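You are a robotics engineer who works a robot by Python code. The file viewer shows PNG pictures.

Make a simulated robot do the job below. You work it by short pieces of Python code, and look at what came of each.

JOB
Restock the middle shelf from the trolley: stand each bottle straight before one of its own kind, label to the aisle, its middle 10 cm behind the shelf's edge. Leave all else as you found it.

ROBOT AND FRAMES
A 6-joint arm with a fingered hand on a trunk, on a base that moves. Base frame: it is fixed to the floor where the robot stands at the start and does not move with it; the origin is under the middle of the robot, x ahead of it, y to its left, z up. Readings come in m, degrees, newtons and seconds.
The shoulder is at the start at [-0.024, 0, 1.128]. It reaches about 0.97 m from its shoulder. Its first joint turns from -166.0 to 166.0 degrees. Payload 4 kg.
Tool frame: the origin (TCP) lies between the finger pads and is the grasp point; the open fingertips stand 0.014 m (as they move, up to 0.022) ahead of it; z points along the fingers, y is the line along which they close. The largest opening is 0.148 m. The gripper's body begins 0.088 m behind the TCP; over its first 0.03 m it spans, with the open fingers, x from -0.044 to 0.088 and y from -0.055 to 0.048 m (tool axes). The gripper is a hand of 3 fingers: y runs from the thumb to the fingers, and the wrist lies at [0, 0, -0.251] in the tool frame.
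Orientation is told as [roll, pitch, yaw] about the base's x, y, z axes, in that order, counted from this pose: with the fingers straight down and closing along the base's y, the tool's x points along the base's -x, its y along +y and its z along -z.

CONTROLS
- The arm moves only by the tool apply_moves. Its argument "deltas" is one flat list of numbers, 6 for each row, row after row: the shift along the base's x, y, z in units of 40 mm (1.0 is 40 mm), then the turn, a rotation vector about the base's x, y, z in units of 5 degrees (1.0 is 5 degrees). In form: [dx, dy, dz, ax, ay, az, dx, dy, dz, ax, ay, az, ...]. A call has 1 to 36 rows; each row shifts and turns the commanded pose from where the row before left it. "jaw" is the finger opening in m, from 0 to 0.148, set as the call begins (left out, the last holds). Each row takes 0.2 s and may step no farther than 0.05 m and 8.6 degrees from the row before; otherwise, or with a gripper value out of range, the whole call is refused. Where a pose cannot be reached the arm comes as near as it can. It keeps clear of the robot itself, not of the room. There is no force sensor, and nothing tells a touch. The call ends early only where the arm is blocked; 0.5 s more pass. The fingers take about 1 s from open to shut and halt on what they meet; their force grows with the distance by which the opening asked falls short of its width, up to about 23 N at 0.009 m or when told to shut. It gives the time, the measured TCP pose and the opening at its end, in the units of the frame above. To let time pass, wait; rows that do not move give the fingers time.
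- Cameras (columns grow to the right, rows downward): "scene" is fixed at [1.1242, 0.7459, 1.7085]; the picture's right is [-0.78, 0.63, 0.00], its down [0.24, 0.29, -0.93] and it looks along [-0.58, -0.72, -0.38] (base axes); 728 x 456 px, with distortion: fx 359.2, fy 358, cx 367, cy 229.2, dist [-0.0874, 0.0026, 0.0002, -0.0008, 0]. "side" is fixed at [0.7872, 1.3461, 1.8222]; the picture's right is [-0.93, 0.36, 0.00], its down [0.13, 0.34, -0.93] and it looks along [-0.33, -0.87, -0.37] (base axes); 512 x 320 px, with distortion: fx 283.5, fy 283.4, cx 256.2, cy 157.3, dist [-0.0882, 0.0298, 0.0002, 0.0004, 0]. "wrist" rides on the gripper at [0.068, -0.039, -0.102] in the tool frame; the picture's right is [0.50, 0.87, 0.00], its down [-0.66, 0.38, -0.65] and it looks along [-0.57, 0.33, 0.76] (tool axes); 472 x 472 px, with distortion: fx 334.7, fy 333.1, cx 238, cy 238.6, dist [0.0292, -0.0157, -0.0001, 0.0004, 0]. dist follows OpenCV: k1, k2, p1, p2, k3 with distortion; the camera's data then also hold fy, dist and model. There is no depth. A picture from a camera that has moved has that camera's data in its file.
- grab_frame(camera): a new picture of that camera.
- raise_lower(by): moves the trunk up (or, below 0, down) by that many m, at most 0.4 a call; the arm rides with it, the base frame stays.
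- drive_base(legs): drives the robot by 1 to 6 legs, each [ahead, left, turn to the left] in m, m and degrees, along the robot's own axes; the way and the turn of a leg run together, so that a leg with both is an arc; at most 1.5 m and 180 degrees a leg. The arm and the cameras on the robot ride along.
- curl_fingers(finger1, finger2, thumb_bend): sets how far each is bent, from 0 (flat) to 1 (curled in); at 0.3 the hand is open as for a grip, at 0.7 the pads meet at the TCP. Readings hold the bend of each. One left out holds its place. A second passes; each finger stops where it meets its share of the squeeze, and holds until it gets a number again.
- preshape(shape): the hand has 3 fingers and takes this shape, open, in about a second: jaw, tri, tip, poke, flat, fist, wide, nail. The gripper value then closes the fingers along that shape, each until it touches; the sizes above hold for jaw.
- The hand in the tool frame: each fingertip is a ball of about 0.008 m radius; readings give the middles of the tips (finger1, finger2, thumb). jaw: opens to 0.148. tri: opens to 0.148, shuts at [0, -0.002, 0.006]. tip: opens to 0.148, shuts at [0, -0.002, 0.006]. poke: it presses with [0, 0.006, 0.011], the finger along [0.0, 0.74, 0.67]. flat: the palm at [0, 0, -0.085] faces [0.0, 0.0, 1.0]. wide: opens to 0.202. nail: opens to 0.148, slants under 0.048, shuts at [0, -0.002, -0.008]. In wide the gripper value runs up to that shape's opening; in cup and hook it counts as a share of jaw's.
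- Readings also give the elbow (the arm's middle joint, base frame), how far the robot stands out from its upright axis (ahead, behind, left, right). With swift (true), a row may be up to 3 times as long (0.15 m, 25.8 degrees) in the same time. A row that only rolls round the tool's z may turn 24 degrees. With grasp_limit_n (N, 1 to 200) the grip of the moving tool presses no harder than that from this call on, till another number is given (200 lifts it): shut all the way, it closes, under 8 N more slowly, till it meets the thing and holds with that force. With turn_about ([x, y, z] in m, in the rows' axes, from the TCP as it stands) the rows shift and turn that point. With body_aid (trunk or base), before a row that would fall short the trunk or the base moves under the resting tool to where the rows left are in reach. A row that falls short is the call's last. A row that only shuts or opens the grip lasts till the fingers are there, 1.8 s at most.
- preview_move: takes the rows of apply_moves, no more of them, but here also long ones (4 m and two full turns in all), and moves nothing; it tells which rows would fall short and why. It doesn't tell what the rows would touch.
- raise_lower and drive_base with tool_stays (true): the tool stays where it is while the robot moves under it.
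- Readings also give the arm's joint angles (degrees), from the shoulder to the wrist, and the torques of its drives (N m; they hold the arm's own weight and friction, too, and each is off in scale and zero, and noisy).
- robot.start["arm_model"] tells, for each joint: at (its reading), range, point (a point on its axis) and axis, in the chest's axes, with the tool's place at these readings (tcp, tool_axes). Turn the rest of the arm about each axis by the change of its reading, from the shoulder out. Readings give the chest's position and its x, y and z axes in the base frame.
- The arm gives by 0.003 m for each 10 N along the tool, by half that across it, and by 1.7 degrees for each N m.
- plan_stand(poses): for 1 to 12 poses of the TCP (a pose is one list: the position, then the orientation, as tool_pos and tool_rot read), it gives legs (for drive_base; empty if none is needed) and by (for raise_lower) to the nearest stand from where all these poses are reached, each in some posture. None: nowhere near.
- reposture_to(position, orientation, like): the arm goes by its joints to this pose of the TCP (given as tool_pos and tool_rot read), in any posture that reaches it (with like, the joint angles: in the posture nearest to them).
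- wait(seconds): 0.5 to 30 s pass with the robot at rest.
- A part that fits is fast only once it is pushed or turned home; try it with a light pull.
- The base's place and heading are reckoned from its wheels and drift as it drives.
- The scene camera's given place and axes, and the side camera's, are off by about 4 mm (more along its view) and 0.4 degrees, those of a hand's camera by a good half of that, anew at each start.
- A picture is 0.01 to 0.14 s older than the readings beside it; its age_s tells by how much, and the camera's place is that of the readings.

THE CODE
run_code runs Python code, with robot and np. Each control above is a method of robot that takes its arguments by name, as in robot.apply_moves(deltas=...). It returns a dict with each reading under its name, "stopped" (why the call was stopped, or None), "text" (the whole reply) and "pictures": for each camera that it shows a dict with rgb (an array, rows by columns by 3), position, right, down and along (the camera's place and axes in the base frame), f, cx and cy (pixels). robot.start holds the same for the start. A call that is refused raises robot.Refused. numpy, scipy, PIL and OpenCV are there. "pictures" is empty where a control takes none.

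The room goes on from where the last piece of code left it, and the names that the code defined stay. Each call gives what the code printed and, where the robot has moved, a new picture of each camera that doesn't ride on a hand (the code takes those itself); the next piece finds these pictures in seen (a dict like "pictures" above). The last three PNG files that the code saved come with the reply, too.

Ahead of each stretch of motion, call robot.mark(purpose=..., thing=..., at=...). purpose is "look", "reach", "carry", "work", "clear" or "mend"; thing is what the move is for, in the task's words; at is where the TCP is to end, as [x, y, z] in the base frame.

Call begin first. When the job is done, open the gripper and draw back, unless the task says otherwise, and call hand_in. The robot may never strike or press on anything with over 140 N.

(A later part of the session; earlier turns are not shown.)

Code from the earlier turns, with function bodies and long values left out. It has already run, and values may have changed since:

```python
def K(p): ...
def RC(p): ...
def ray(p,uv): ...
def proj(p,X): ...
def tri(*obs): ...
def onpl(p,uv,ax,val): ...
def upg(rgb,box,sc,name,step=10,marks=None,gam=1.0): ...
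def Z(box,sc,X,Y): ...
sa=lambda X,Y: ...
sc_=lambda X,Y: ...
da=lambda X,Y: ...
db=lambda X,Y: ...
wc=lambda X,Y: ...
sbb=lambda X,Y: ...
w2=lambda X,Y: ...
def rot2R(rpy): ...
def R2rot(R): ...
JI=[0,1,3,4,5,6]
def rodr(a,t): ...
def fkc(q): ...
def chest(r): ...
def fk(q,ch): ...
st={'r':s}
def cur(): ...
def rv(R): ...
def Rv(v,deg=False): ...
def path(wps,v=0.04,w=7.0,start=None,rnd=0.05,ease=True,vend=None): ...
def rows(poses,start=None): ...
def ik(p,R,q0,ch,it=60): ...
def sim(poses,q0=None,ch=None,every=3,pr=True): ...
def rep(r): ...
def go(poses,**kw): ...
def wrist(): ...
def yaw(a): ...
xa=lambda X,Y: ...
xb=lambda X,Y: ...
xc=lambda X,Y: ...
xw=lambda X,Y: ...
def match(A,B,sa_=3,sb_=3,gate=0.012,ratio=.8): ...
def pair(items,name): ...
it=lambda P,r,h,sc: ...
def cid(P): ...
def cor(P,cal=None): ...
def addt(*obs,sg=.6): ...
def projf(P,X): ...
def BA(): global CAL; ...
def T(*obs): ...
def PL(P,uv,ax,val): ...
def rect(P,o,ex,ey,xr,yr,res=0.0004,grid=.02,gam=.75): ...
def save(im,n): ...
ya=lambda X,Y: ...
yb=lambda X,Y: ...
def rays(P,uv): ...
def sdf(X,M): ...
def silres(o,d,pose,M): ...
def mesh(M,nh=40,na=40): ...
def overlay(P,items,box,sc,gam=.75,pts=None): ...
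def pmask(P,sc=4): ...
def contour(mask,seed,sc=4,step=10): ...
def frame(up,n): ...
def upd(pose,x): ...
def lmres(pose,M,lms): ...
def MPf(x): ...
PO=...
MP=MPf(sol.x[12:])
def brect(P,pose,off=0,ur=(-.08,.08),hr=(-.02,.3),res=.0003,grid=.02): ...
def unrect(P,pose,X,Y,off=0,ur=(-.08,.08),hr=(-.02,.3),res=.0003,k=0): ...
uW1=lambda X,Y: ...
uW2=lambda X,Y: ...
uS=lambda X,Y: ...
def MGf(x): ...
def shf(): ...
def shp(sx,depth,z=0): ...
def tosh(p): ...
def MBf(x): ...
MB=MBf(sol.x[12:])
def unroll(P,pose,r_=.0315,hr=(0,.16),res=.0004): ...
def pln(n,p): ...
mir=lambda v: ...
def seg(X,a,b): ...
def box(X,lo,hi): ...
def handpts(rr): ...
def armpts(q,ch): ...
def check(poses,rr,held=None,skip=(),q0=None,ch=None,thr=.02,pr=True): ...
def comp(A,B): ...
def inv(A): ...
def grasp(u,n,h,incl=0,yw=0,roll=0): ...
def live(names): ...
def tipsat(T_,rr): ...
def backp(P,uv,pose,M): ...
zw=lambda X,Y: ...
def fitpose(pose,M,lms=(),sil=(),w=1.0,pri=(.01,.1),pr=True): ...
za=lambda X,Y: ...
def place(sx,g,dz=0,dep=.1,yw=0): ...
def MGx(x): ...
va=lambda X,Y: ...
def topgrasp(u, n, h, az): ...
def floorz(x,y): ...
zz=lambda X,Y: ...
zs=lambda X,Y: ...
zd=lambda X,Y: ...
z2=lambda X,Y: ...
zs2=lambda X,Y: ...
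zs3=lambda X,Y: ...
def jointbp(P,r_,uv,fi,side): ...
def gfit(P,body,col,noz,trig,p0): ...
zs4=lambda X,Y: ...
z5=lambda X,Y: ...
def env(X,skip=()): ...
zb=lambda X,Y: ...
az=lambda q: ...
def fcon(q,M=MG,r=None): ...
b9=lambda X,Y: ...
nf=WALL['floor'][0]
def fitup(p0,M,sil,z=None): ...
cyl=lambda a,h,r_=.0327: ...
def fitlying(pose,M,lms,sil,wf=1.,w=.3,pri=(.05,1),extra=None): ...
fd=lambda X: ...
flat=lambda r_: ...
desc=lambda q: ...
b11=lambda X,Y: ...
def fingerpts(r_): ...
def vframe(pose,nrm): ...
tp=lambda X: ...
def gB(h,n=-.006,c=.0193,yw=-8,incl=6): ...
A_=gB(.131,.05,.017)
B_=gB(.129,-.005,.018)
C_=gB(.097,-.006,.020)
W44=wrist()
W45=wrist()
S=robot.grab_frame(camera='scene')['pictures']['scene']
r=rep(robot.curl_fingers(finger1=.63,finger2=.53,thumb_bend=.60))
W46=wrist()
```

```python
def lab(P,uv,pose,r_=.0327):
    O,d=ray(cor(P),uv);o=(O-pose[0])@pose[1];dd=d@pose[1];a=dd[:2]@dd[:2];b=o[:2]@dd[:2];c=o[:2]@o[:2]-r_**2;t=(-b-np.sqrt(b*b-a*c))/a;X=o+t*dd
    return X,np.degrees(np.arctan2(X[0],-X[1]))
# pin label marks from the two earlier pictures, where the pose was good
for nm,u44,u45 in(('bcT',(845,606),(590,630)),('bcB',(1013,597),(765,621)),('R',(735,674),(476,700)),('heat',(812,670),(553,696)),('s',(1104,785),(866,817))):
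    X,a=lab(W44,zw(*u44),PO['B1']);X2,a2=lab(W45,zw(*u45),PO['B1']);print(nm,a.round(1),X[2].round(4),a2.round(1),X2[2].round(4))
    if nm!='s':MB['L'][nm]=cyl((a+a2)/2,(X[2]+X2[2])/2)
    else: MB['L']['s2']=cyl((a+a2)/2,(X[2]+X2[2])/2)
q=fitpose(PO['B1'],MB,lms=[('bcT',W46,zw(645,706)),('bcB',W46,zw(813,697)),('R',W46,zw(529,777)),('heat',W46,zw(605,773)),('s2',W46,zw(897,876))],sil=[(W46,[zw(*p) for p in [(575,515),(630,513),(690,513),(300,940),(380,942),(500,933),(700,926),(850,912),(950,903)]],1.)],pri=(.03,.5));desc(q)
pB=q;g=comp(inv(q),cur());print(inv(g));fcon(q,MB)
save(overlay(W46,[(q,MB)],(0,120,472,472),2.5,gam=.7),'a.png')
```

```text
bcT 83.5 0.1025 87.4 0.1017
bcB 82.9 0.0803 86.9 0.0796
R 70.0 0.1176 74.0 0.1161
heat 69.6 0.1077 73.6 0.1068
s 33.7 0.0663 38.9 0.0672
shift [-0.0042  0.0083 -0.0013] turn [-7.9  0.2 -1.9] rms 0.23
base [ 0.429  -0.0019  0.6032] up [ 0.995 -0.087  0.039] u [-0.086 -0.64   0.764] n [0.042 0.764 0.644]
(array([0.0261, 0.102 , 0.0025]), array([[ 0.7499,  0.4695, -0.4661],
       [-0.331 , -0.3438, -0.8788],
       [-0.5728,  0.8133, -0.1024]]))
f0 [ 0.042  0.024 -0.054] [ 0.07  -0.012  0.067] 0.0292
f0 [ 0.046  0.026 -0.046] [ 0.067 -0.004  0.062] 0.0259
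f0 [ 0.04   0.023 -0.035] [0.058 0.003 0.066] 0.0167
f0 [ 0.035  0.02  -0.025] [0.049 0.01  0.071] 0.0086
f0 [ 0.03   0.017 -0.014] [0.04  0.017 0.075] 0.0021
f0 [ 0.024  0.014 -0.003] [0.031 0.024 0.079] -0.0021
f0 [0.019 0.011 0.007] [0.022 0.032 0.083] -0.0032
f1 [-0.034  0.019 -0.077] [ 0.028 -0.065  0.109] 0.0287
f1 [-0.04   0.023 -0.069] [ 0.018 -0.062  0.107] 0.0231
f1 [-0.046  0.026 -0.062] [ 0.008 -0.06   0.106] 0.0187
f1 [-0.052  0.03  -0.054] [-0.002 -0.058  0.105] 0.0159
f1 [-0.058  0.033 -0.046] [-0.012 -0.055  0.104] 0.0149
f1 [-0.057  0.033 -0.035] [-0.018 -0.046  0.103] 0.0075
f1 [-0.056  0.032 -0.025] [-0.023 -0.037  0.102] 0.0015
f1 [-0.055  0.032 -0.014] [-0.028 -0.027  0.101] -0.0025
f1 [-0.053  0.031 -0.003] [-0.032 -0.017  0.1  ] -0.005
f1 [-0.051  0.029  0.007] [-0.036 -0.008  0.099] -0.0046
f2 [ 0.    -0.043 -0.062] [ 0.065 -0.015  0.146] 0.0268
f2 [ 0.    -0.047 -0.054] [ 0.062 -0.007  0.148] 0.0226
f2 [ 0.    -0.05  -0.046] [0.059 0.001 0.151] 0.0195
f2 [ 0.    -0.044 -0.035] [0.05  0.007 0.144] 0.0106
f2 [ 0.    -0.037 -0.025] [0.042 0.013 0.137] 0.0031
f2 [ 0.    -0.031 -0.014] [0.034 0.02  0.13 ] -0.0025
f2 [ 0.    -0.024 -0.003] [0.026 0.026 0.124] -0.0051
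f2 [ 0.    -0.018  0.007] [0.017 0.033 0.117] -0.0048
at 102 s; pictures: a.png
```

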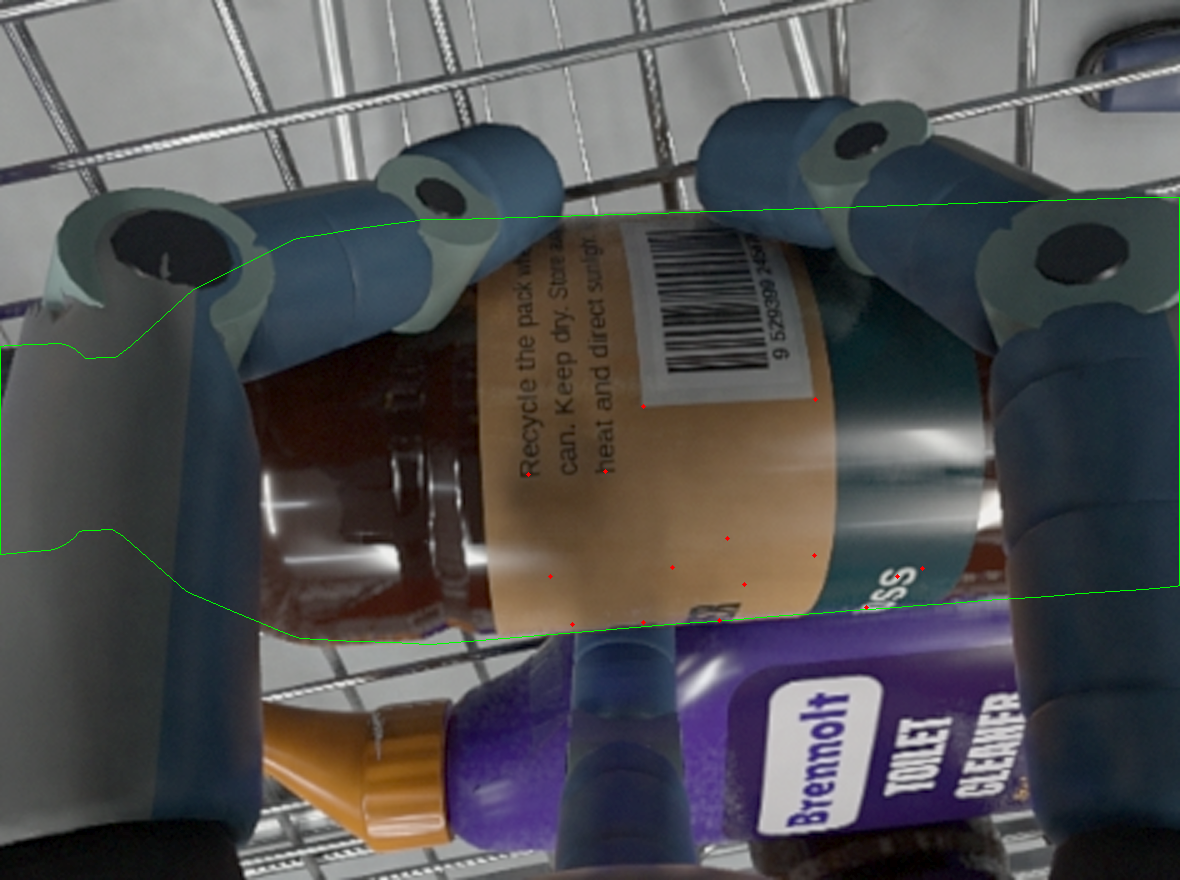

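```python
PO['B1']=pB;PO['P1']=(PO['P1'][0]+[-.022,.003,0],PO['P1'][1])
robot.mark(purpose='carry',thing='brown bottle',at=place(.235,g)[0].round(3).tolist())
p,R=cur()
ps=path([(p+[-.010,-.003,.03],R),(p+[-.04,-.01,.055],R),(p+[-.05,-.015,.11],R)],v=.014,rnd=.015,vend=1.5)
check(ps,[.022,.058,.018],held=('B1',inv(g)))
r=go(ps);print(r['joint torques'],r['fingertips'])
W47=wrist();q=comp(cur(),inv(g))
save(overlay(W47,[(q,MB)]+live(['P1']),(0,0,472,472),2.5,gam=.7),'a.png')
S=robot.grab_frame(camera='scene')['pictures']['scene'];save(overlay(S,[(q,MB)]+live(['P1','P2']),(290,350,420,456),8),'b.png')
```

```text
10 rows; ik err 0.0000 max dq [0. 2. 4. 1. 1. 1.] end q [  -1.   56.   93.  -28.   32. -120.] min [  -2.   56.   70.  -29.   31. -123.] max [  -1.   75.   93.  -25.   36. -119.]
  held-P1 -5mm@0; f1-P1 0mm@0; held-floor 5mm@0; held-P2 6mm@0; f1-floor 11mm@0; f2-floor 20mm@0
{'stopped': None, 'clock': 104.2, 'tool_pos': [0.4798, -0.0508, 0.7197], 'tool_rot': [-3.9, 14.4, 55.4], 'finger_gap': 0.047, 'bend': [0.56, 0.47, 0.56], 'joint angles': [-1.1, 55.7, 0.0, 93.5, -27.8, 31.6, -120.0]}
err [0.0014 0.0008 0.0039] [ 0.16 -0.11 -0.1 ]
[0.36, -22.51, -0.38, -3.84, -0.06, 0.44, 0.08] [[0.0255, 0.0216, 0.007], [-0.0454, 0.0237, 0.0078], [0.0, -0.0348, 0.0051]]
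at 104 s; pictures: scene, side, a.png, b.png
```

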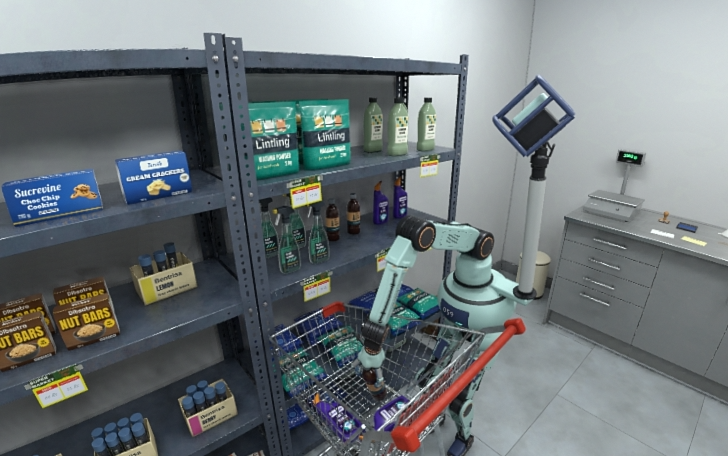

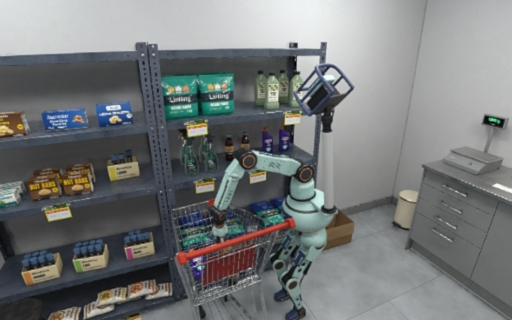

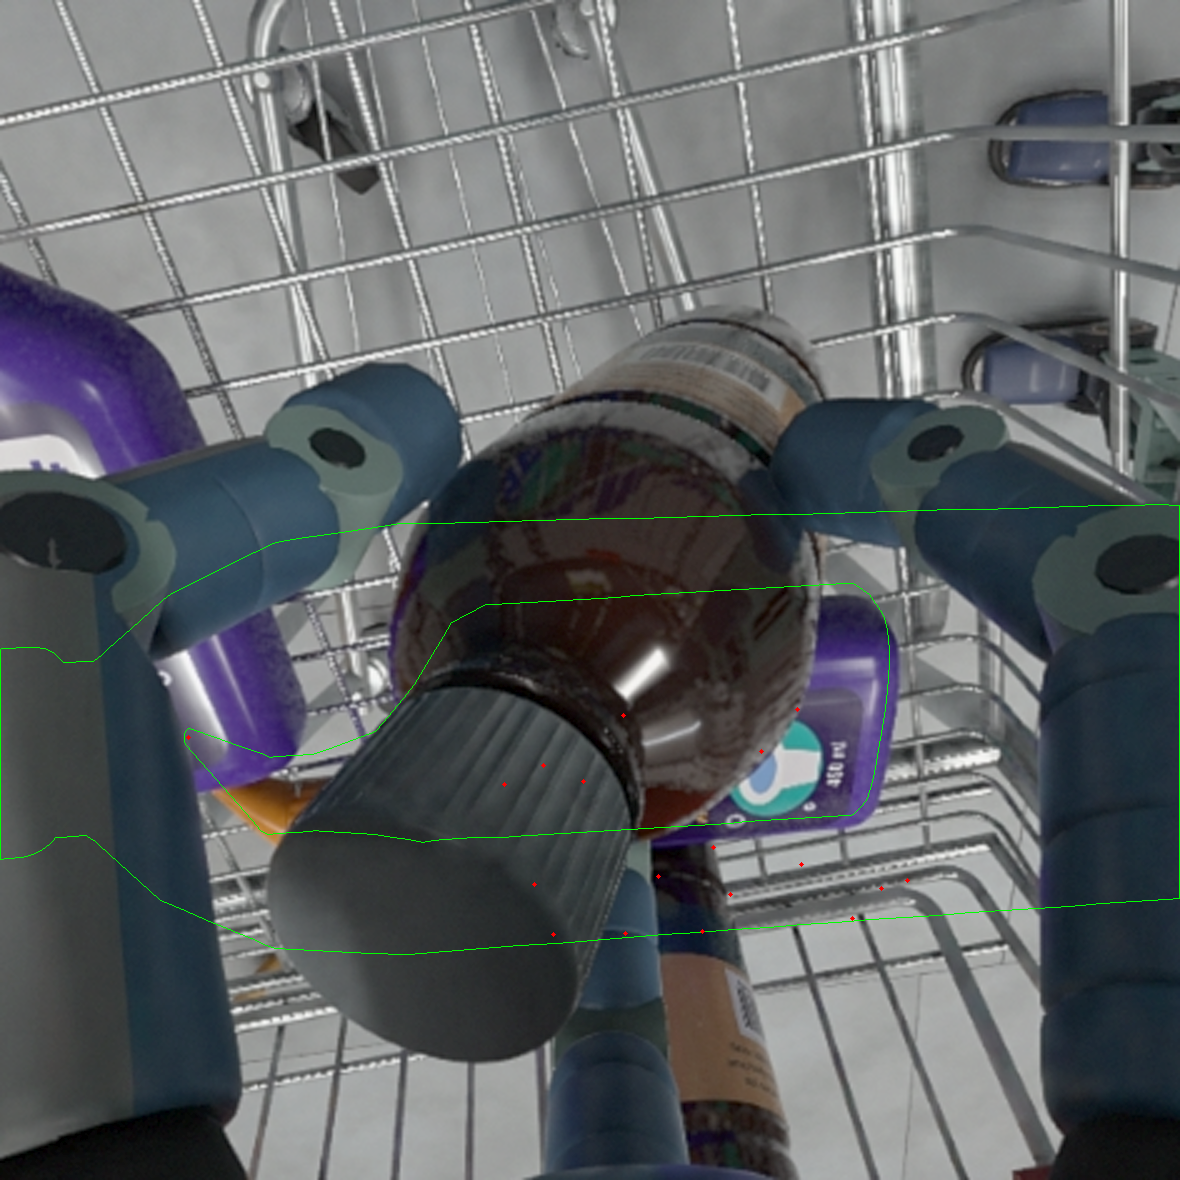

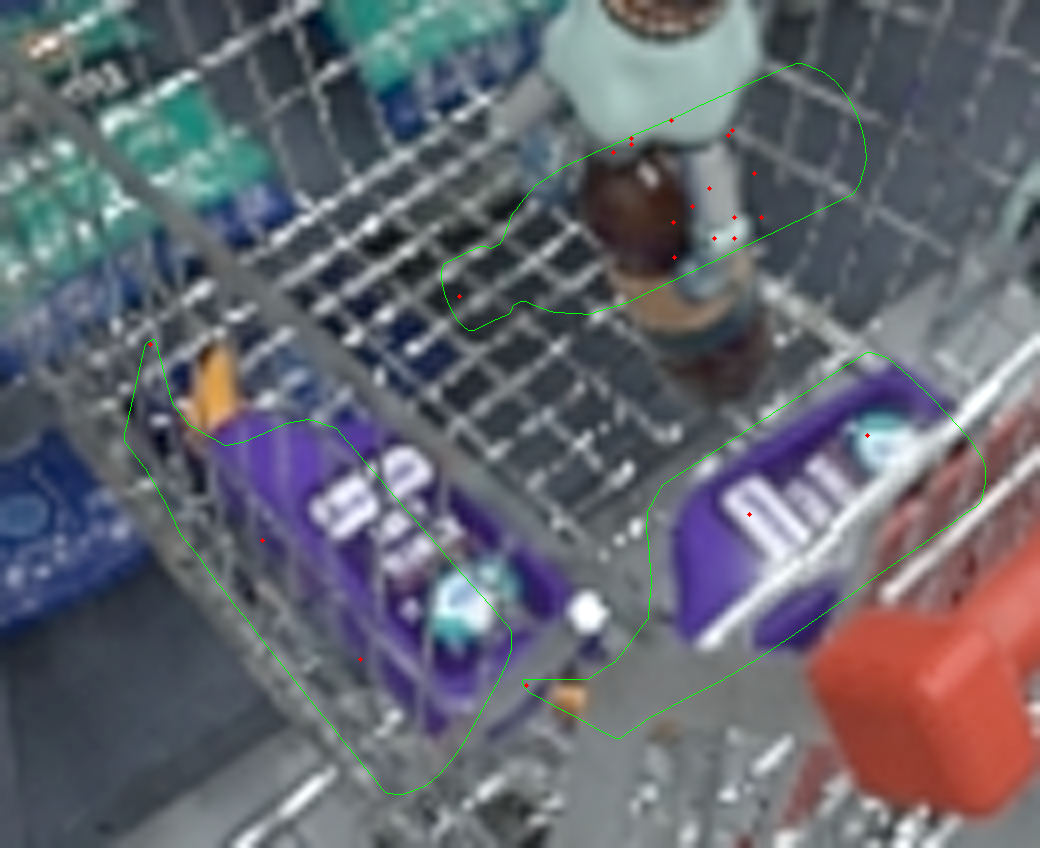

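```python
s47=[zw(*p) for p in [(270,880),(300,820),(360,752),(410,700),(392,640),(410,565),(470,470),(550,402),(620,352),(690,312),(740,307),(790,330),(822,385),(822,560),(812,680),(770,760),(710,815),(635,850),(585,990),(540,1048),(470,1062),(380,1035),(300,965)]]
b8=lambda X,Y:Z((290,350),8,X,Y)
sS=[b8(*p) for p in [(582,200),(600,255),(630,315),(680,385),(725,405),(765,370),(768,330),(755,275)]]
ax_=comp(cur(),inv(g));Q=Rv([0,-55,0],True);piv=cur()[0]+[0,.028,0];q=(piv+Q@(ax_[0]-piv)+Q@ax_[1][:,2]*-.03,Q@ax_[1])
for k in range(2):
    q=fitpose(q,MB,lms=[('bcB',W47,zw(780,385))],sil=[(W47,s47,1.),(S,sS,.3)],w=.1,pri=(.05,1))
desc(q);pB=q;V=mesh(MB,20,16).reshape(-1,3)@q[1].T+q[0];print('floor',fd(V).min(),V[fd(V).argmin()]);fcon(q,MB)
save(overlay(W47,[(q,MB)],(0,80,472,472),2.2,gam=.7),'a.png');save(overlay(S,[(q,MB)],(330,350,420,430),8),'b.png')
save(unroll(W47,q,.0327),'c.png')
```

```text
shift [ 0.026  -0.0229 -0.0262] turn [  2.6 -14.9  12.3] rms 0.90
shift [ 0. -0. -0.] turn [ 0.3 -0.   1. ] rms 0.90
base [ 0.4349 -0.0361  0.5855] up [ 0.317 -0.038  0.948] u [-0.575 -0.803  0.16 ] n [-0.755  0.595  0.276]
floor 0.0026989379535698496 [ 0.4606 -0.0429  0.5766]
f0 [ 0.028  0.016 -0.085] [ 0.028 -0.039  0.218] 0.0236
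f0 [ 0.032  0.019 -0.077] [ 0.033 -0.039  0.211] 0.0266
f0 [ 0.042  0.024 -0.025] [ 0.048 -0.026  0.16 ] 0.0199
f0 [ 0.038  0.022 -0.014] [ 0.045 -0.02   0.151] 0.01
f0 [ 0.034  0.019 -0.003] [ 0.041 -0.014  0.142] 0.0028
f0 [0.029 0.017 0.007] [ 0.037 -0.008  0.132] -0.0036
f1 [-0.028  0.016 -0.085] [-0.027 -0.039  0.213] 0.0229
f1 [-0.033  0.019 -0.077] [-0.032 -0.039  0.204] 0.0261
f1 [-0.039  0.022 -0.069] [-0.037 -0.039  0.195] 0.0294
f1 [-0.054  0.031 -0.035] [-0.049 -0.035  0.159] 0.0249
f1 [-0.052  0.03  -0.025] [-0.046 -0.031  0.15 ] 0.0156
f1 [-0.05   0.029 -0.014] [-0.043 -0.026  0.14 ] 0.0095
f1 [-0.047  0.027 -0.003] [-0.039 -0.021  0.132] 0.0027
f1 [-0.044  0.026  0.007] [-0.036 -0.016  0.123] -0.0029
f2 [ 0.    -0.032 -0.085] [-0.001  0.006  0.232] 0.0181
f2 [ 0.    -0.037 -0.077] [-0.     0.014  0.227] 0.0127
f2 [ 0.    -0.043 -0.069] [0.    0.021 0.222] 0.0072
f2 [ 0.    -0.048 -0.062] [0.001 0.029 0.216] 0.0047
f2 [ 0.    -0.053 -0.054] [0.001 0.037 0.211] 0.0124
f2 [ 0.    -0.059 -0.046] [0.002 0.045 0.205] 0.0202
f2 [ 0.    -0.054 -0.035] [0.003 0.044 0.194] 0.0197
f2 [ 0.    -0.05  -0.025] [0.004 0.044 0.182] 0.0217
f2 [ 0.    -0.045 -0.014] [0.005 0.043 0.171] 0.0156
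f2 [ 0.    -0.04  -0.003] [0.006 0.042 0.159] 0.007
f2 [ 0.    -0.035  0.007] [0.007 0.041 0.148] 0.0015
palm [ 0.036  0.    -0.1  ] [ 0.034 -0.029  0.239] 0.0193
palm [ 0.031  0.018 -0.1  ] [ 0.03  -0.046  0.232] 0.0257
palm [-0.031  0.018 -0.1  ] [-0.032 -0.046  0.226] 0.0264
palm [-0.036  0.    -0.1  ] [-0.037 -0.029  0.232] 0.0177
palm [-0.031 -0.018 -0.1  ] [-0.033 -0.012  0.239] 0.0194
palm [-0.018 -0.031 -0.1  ] [-0.02   0.     0.245] 0.0252
palm [-0.    -0.036 -0.1  ] [-0.002  0.005  0.248] 0.0285
palm [ 0.018 -0.031 -0.1  ] [ 0.016 -0.     0.248] 0.0285
palm [ 0.031 -0.018 -0.1  ] [ 0.029 -0.013  0.244] 0.0251
palm [ 0.   0.  -0.1] [-0.001 -0.029  0.235] 0.015
at 104 s; pictures: a.png, b.png, c.png
```

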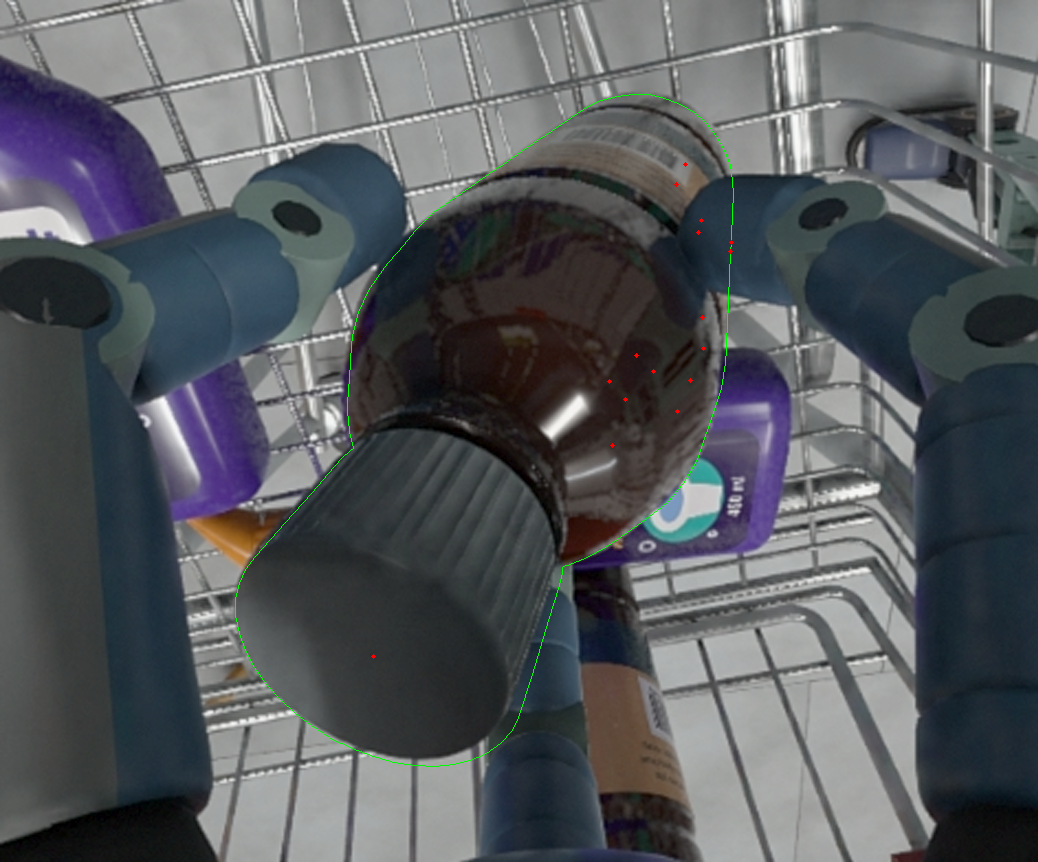

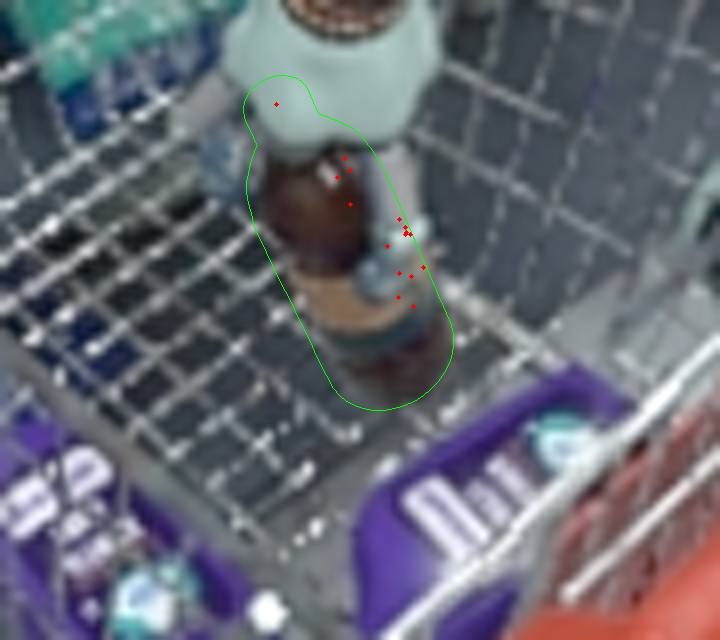

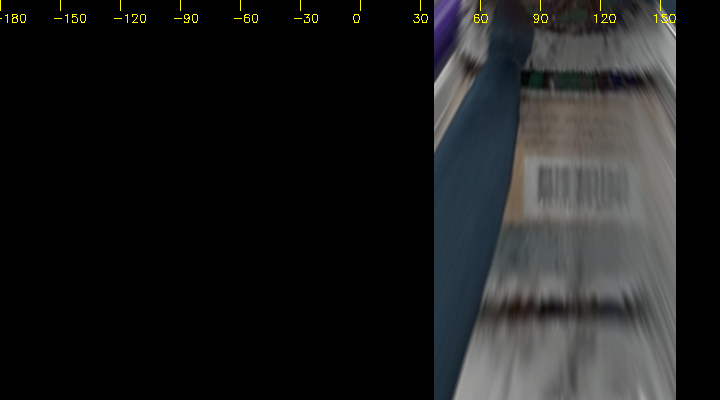

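```python
PO['B1']=pB;g=comp(inv(pB),cur());print(g)
# rough new poses of the purple ones
q=(np.array([.64,.06,.59]),frame([0,-1,.11],nf))
q=fitlying(q,MP,[('logo',S,b8(473,598)),('name',S,b8(372,487)),('tip',S,b8(218,345))],[(W47,[zw(*p) for p in [(10,270),(80,300),(140,335),(180,390),(260,610),(300,700),(295,760),(230,788)]],1.),(S,[b8(*p) for p in [(300,410),(370,420),(570,600),(440,735),(330,610),(215,465)]],.4)],w=.4,wf=.3,extra=lambda q,V:[fd(q[0]+q[1][:,2]*.12)-.024,(fd(q[0]+q[1][:,2]*.01)-.024)*.3]);desc(q);PO['P2']=q
q=fitlying(PO['P1'],MP,[('logo',S,b8(884,442)),('name',S,b8(765,520)),('logo',W47,zw(778,768))],[(W47,[zw(*p) for p in [(830,595),(875,603),(898,650),(893,760),(875,820),(760,838),(680,845),(230,805),(280,838)]],1.),(S,[b8(*p) for p in [(672,520),(720,465),(800,415),(890,368),(950,400)]],.4)],w=.4,wf=.3,extra=flat(.025));desc(q);PO['P1']=q
save(overlay(W47,live(['P1','P2','B2']),(0,80,472,472),2.2,gam=.7),'a.png');save(overlay(S,live(['P1','P2']),(290,350,420,456),8),'b.png')
res=[];q0=np.array(st['r']['joint angles']);q0=ik(*cur(),q0,chest(st['r']))[0]
for x in(.44,.48,.52):
  for y in(-.19,-.15,-.11):
    for phi in(55,70,85,100):
      for incl in(12,18):
        n=np.array([np.cos(np.radians(phi)),np.sin(np.radians(phi)),0]);Bp=(np.array([x,y,floorz(x,y)+.002]),frame(nf,n))
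        Tq=comp(Bp,grasp(.011,-.002,.092,incl,0,-60))
        qq,e=ik(*Tq,np.array([-14,80,0,60,-59,93,5.]),chest(st['r']))
        _,bb=check([Tq],.08,held=('B1',comp(inv(Tq),Bp)),q0=qq,thr=.08,pr=False)
        bb={k:v[0] for k,v in bb.items() if k!=('held','floor') and k!=('f0','floor')};k=min(bb,key=bb.get)
        res.append((round(bb[k],3),x,y,phi,incl,round(e,4),str(k[0])+'-'+k[1],qq[JI].round(0)))
for x in sorted([x for x in res if x[5]<.001],key=lambda x:-x[0])[:14]:print(x)
```

```text
(array([0.0074, 0.0056, 0.142 ]), array([[ 0.9957,  0.0234,  0.0892],
       [-0.0091, -0.9377,  0.3473],
       [ 0.0918, -0.3466, -0.9335]]))
rms 0.88
base [0.6238 0.062  0.5944] up [ 0.038 -0.995  0.091] u [-0.998 -0.042 -0.039] n [-0.043  0.09   0.995]
rms 1.36
base [0.3822 0.0738 0.5898] up [ 1.    -0.015  0.011] u [-0.014 -1.    -0.01 ] n [-0.011 -0.01   1.   ]
(np.float64(0.017), 0.48, -0.19, 70, 18, np.float64(0.0), 'held-front', array([ -5.,  96.,  44., -63.,  93.,   4.]))
(np.float64(0.017), 0.48, -0.19, 85, 12, np.float64(0.0), 'held-front', array([ -7.,  94.,  58., -77.,  89.,  11.]))
(np.float64(0.017), 0.48, -0.19, 85, 18, np.float64(0.0), 'held-front', array([ -6.,  89.,  65., -76.,  83.,  13.]))
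(np.float64(0.013), 0.52, -0.19, 85, 18, np.float64(0.0), 'held-front', array([ -6.,  93.,  52., -75.,  85.,   4.]))
(np.float64(0.013), 0.52, -0.19, 100, 12, np.float64(0.0), 'held-front', array([ -7.,  92.,  66., -92.,  84.,  14.]))
(np.float64(0.013), 0.52, -0.19, 100, 18, np.float64(0.0), 'held-front', array([ -6.,  87.,  71., -91.,  78.,  15.]))
(np.float64(0.009), 0.48, -0.15, 70, 18, np.float64(0.0), 'elbow-near', array([ -9.,  98.,  40., -61.,  96.,   3.]))
(np.float64(0.007), 0.48, -0.15, 100, 18, np.float64(0.0), 'wrist-B2', array([-11.,  86.,  78., -87.,  80.,  21.]))
(np.float64(0.005), 0.52, -0.15, 85, 18, np.float64(0.0), 'wrist-B2', array([-10.,  95.,  49., -72.,  88.,   3.]))
(np.float64(0.004), 0.44, -0.15, 70, 18, np.float64(0.0), 'wrist-B2', array([ -9.,  92.,  56., -60.,  91.,  12.]))
(np.float64(0.004), 0.52, -0.19, 85, 12, np.float64(0.0), 'elbow-near', array([ -6.,  99.,  44., -78.,  91.,   2.]))
(np.float64(0.004), 0.52, -0.15, 100, 18, np.float64(0.0), 'wrist-B2', array([-10.,  88.,  68., -87.,  80.,  14.]))
(np.float64(0.003), 0.44, -0.19, 70, 12, np.float64(0.0), 'f2-near', array([ -5.,  96.,  52., -65.,  95.,  10.]))
(np.float64(0.002), 0.44, -0.19, 55, 18, np.float64(0.0), 'f2-near', array([ -2.,  98.,  38., -53., 100.,   5.]))
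at 104 s; pictures: a.png, b.png
```

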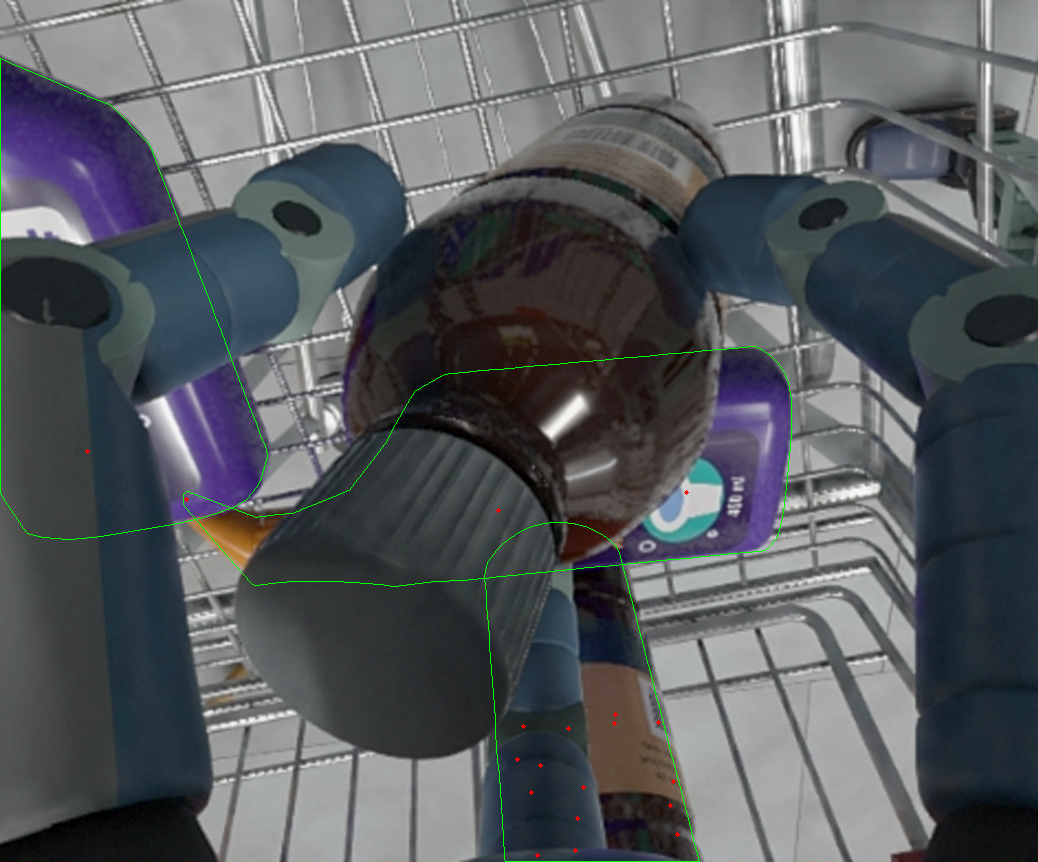

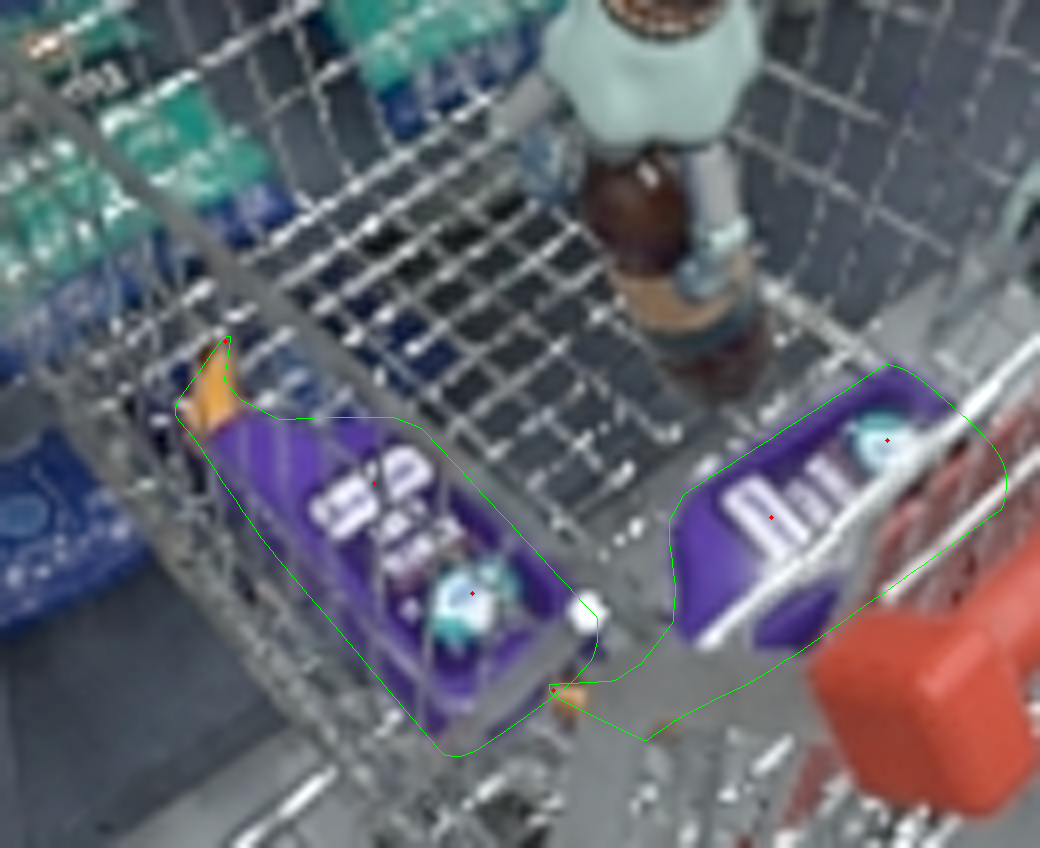

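```python
def stand(x,y,phi,dz=0):
    n=np.array([np.cos(np.radians(phi)),np.sin(np.radians(phi)),0]);return (np.array([x,y,floorz(x,y)+dz]),frame(nf,n))
Lb=(.48,-.18,77)
Bend=stand(*Lb,.0005);Bup=stand(*Lb,.012)
Bmid=(np.array([.445,-.05,floorz(.445,-.05)+.016]),Rv(rv(Bup[1]@pB[1].T)*.2)@pB[1])
psA=path([comp(Bmid,g),comp(Bup,g),comp(Bend,g)],v=.02,w=7,rnd=.012,vend=4)
qA,_=check(psA,[.033,.051,.035],held=('B1',inv(g)),thr=.03)
PO['B1']=Bend
def swing(B,h=.092,incl=18,c=.011,n=-.003):
    return [comp(B,grasp(c,.003,.155,60,0,-66)),comp(B,grasp(c,.006,.145,38,0,-60)),comp(B,grasp(c,n,h,incl,0,-60))]
print(np.degrees(rv(grasp(0,0,0,70,0,-90)[1]@g[1].T)),np.degrees(rv(grasp(0,0,0,70,0,-30)[1]@g[1].T)))
psB=path(swing(Bend),start=psA[-1],v=.02,w=6,rnd=.02)
qB,_=check(psB,.078,q0=qA[-1],thr=.03)
PO['B1']=pB
```

```text
13 rows; ik err 0.0001 max dq [1. 1. 1. 2. 1. 8.] end q [  7.  58.  90. -41.  39. -47.] min [  -1.   55.   90.  -41.   32. -116.] max [  7.  58.  95. -29.  40. -47.]
  held-floor -2mm@12; held-front 24mm@12
[-0.3452  5.2686  0.507 ] [  2.3748  25.5062 -55.9333]
14 rows; ik err 0.0001 max dq [2. 6. 7. 3. 6. 9.] end q [ -7.  92.  54. -68.  88.   8.] min [ -7.  57.  54. -68.  39. -43.] max [  6.  92.  94. -43.  88.  11.]
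  f0-B1 10mm@13; f2-B1 13mm@0; f0-floor 15mm@13; palm-B1 20mm@0; f1-B1 23mm@0; wrist-B2 30mm@13
at 104 s; pictures: none, as the robot has not moved
```

```python
robot.mark(purpose='mend',thing='brown bottle',at=psA[-1][0].round(3).tolist())
r=go(psA);print(r['joint torques'],r['fingertips'])
W48=wrist();q=comp(cur(),inv(g));desc(q)
save(overlay(W48,[(q,MB)],(0,0,472,472),2.5,gam=.7),'a.png')
S=robot.grab_frame(camera='scene')['pictures']['scene'];save(overlay(S,[(q,MB)],(300,320,400,420),8),'b.png')
```

```text
{'stopped': None, 'clock': 107.3, 'tool_pos': [0.4682, -0.1684, 0.7365], 'tool_rot': [-26.4, 2.7, -14.2], 'finger_gap': 0.0338, 'bend': [0.57, 0.45, 0.62], 'joint angles': [6.6, 56.8, 0.0, 90.9, -41.7, 39.2, -47.0]}
err [-0.0016 -0.0002  0.0053] [-0.18 -0.36 -0.13]
[-0.35, -16.56, -0.6, -3.22, -0.05, -1.33, 0.07] [[0.0238, 0.0223, 0.0071], [-0.049, 0.0245, 0.0067], [-0.0001, -0.0208, 0.004]]
base [ 0.4793 -0.1807  0.5951] up [-0.018  0.112  0.993] u [-0.973  0.227 -0.043] n [ 0.23   0.967 -0.105]
at 107 s; pictures: scene, side, a.png, b.png
```

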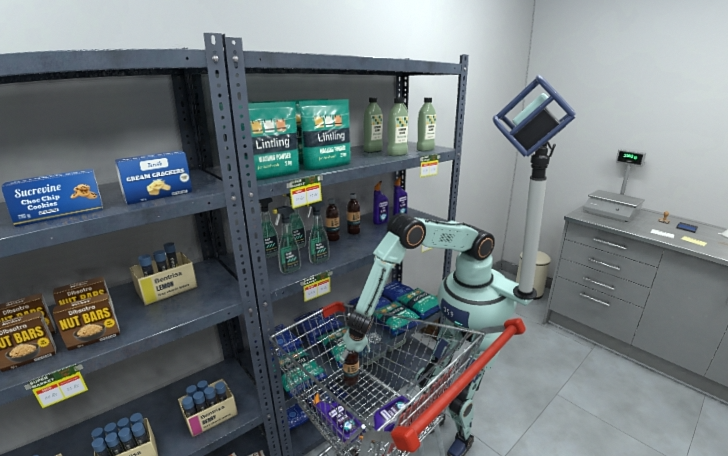

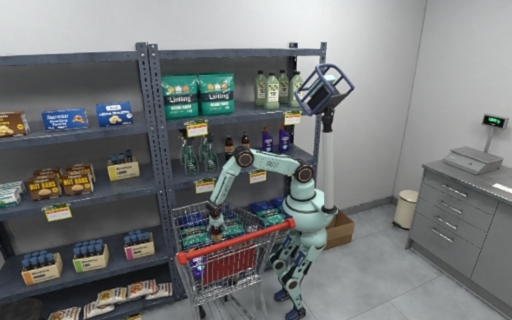

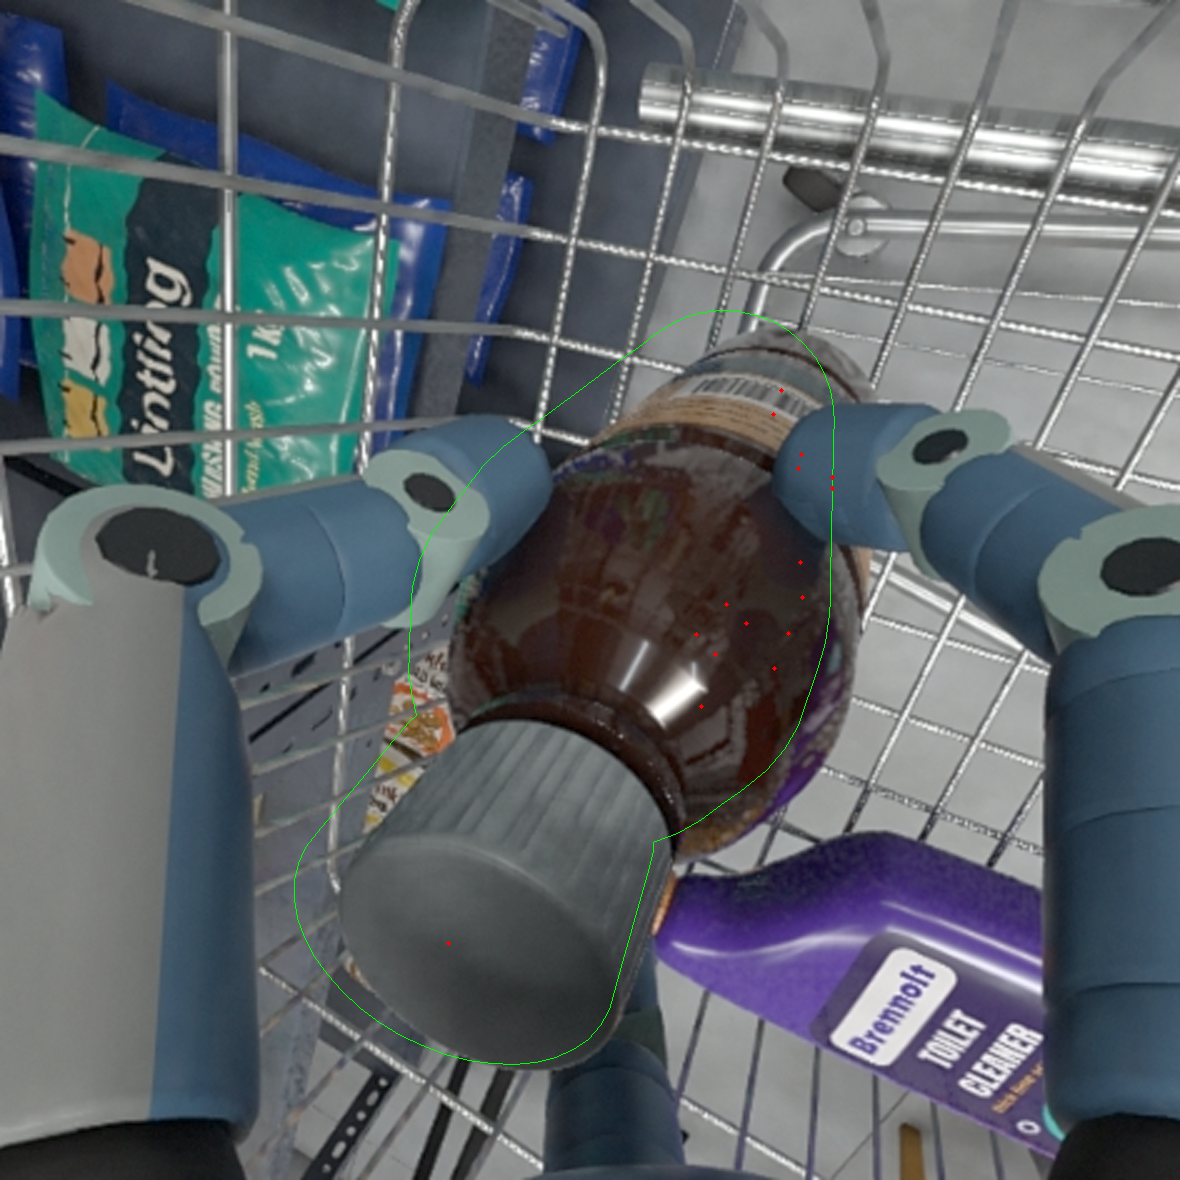

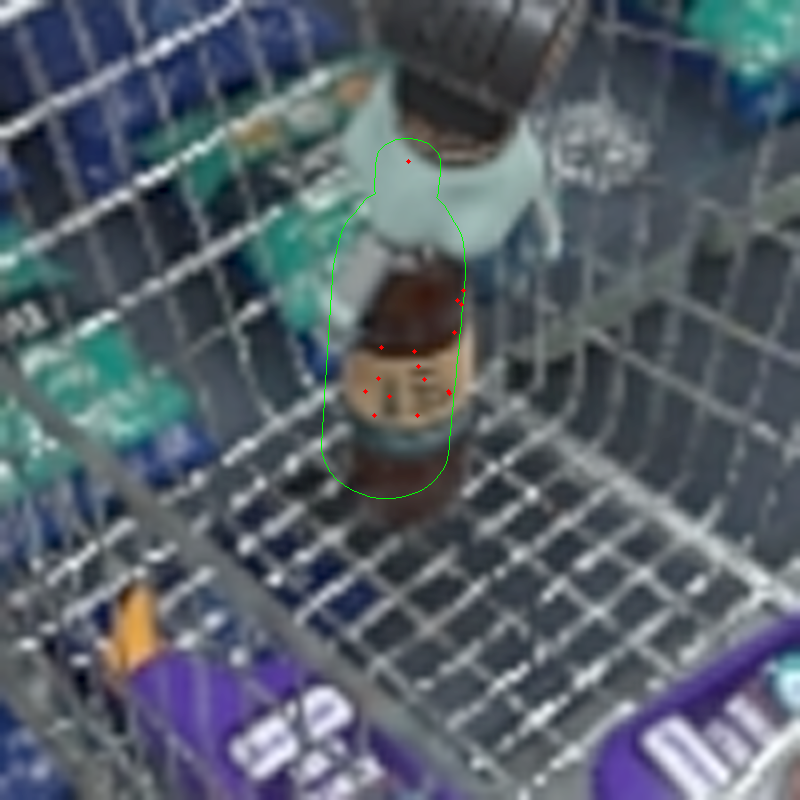

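```python
s48=[zw(*p) for p in [(338,900),(360,840),(410,783),(455,735),(448,680),(465,610),(560,470),(620,425),(690,365),(750,333),(800,328),(850,355),(874,395),(868,570),(855,680),(820,770),(760,828),(700,858),(665,900),(625,1020),(570,1066),(510,1066),(420,1030),(360,965)]]
b8=lambda X,Y:Z((300,320),8,X,Y)
sS=[b8(*p) for p in [(345,370),(342,420),(345,490),(395,530),(450,505),(468,430),(473,350)]]
q=(q[0]+[0,.012,-.005],q[1])
for k in range(2):
    q=fitlying(q,MB,[('floor',S,b8(432,378)),('tree',S,b8(394,398))],[(W48,s48,1.),(S,sS,.3)],w=.2,wf=.2,extra=lambda q,V:[fd(V).min()])
desc(q);pB=q;V=mesh(MB,20,16).reshape(-1,3)@q[1].T+q[0];print('floor',fd(V).min(),'tilt to floor',np.degrees(np.arccos(q[1][:,2]@nf)),az(q))
save(overlay(W48,[(q,MB)],(0,80,472,472),2.2,gam=.7),'a.png');save(overlay(S,[(q,MB)],(320,320,390,400),9),'b.png')
save(np.vstack([unroll(W48,q,.0327),unroll(S,q,.0327)]),'c.png')
```

```text
rms 0.50
rms 0.50
base [ 0.4787 -0.1648  0.5901] up [0.016 0.044 0.999] u [-0.993  0.115  0.01 ] n [ 0.114  0.992 -0.046]
floor 0.0006091293892571824 tilt to floor 4.0479375652613445 83.4
at 107 s; pictures: a.png, b.png, c.png
```

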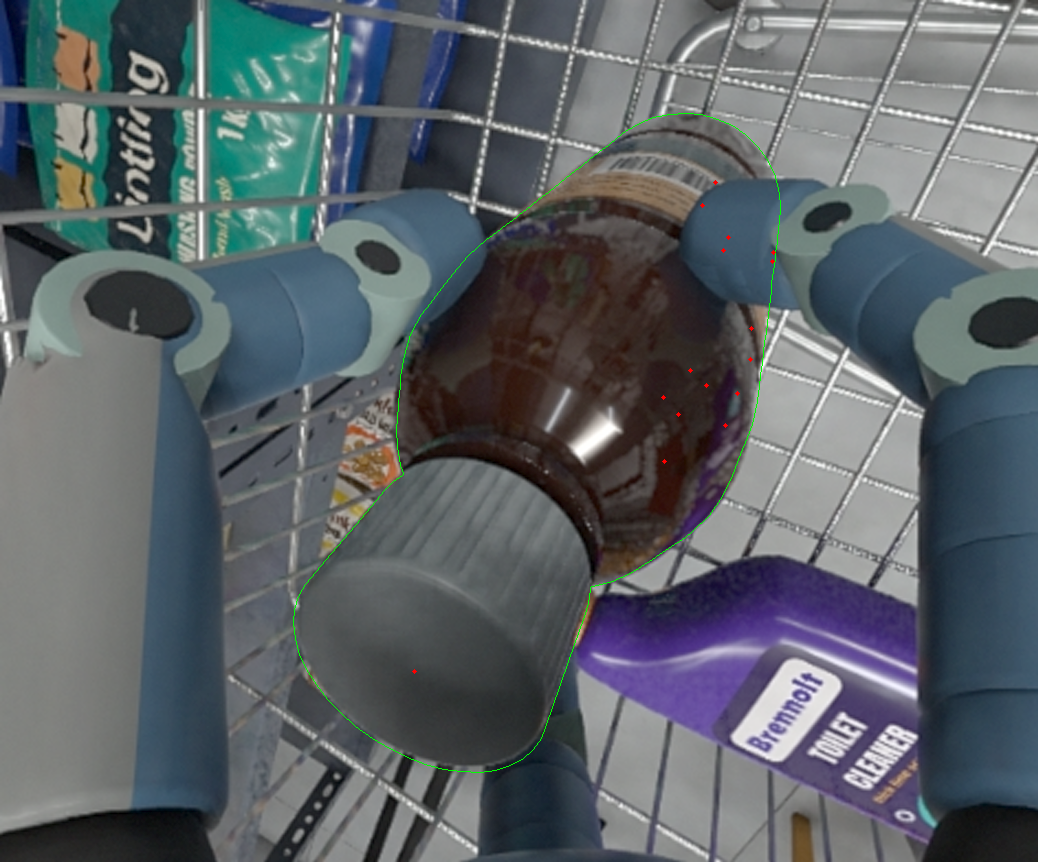

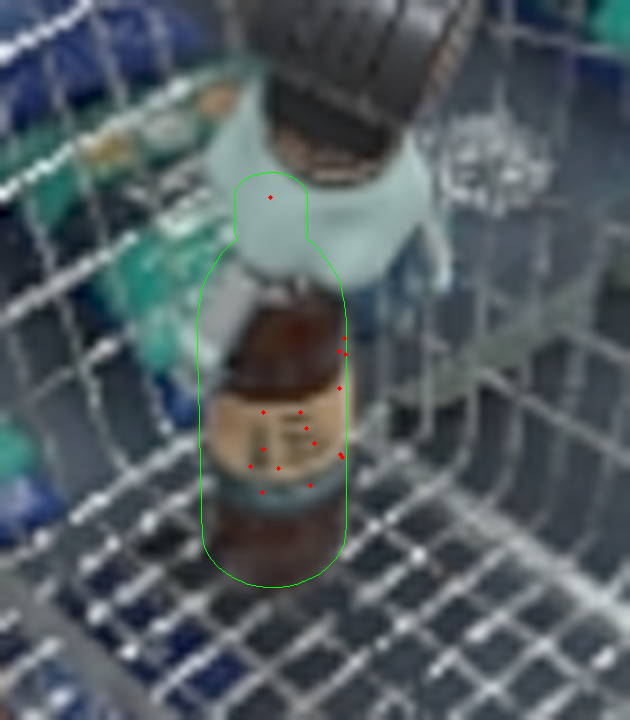

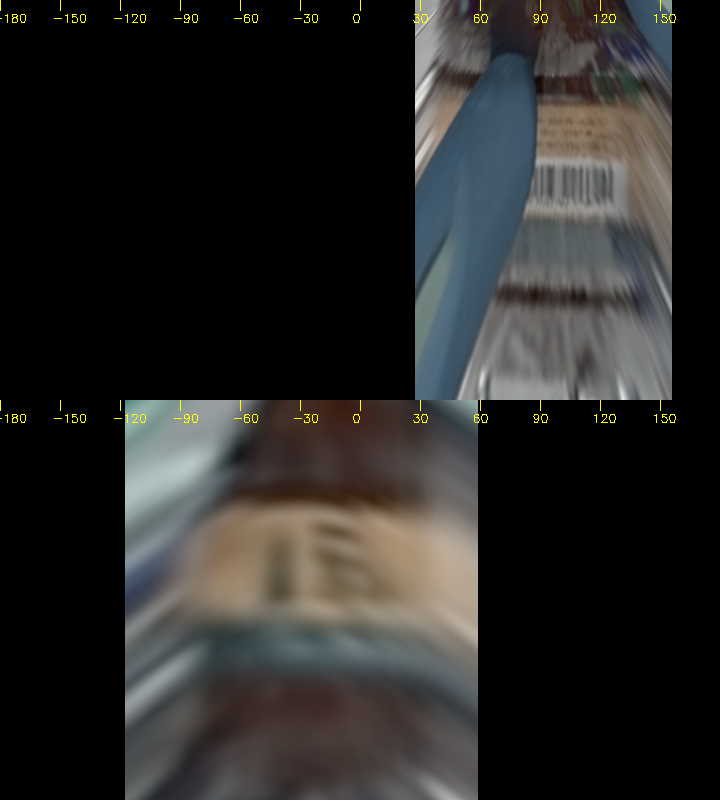

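```python
Bs=stand(.4785,-.1645,80,.001);PO['B1']=Bs
wp=swing(Bs);wp=[(p+[0,0,.004],R) for p,R in wp]
p,R=cur()
ps=[(p+[0,0,.002],R),(p+[0,.001,.005],R)];ps+=path(wp[:2],start=ps[-1],v=.02,w=6,rnd=.02)
check(ps,.078,thr=.03)
robot.mark(purpose='reach',thing='brown bottle',at=wp[-1][0].round(3).tolist())
r=go(ps,jaw=.142);print(r['joint torques'],r['fingertips'])
W49=wrist()
save(overlay(W49,[(Bs,MB)],(0,0,472,472),2.5,gam=.7),'a.png')
S=robot.grab_frame(camera='scene')['pictures']['scene'];save(overlay(S,[(Bs,MB)],(300,320,400,420),8),'b.png')
```

```text
12 rows; ik err 0.0000 max dq [ 2.  3.  3.  4.  6. 10.] end q [ -7.  69.  83. -64.  66.  11.] min [ -7.  56.  83. -64.  39. -47.] max [  7.  69.  95. -42.  66.  11.]
  f0-B1 18mm@0; f1-B1 18mm@0; palm-B1 22mm@0; f2-B1 25mm@0
{'stopped': None, 'clock': 110.2, 'tool_pos': [0.4668, -0.1412, 0.7274], 'tool_rot': [-53.4, -26.7, -27.5], 'finger_gap': 0.1428, 'bend': [0.32, 0.32, 0.31], 'joint angles': [-7.1, 70.0, 0.0, 82.5, -64.1, 66.0, 10.9]}
err [-0.0002 -0.0003 -0.0082] [ 0.26 -0.02 -0.14]
[-0.58, -22.69, -0.38, -3.53, -0.39, 0.97, 0.09] [[0.0695, 0.0393, 0.0062], [-0.0683, 0.0409, 0.0065], [0.0001, -0.0798, 0.0055]]
at 110 s; pictures: scene, side, a.png, b.png
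```

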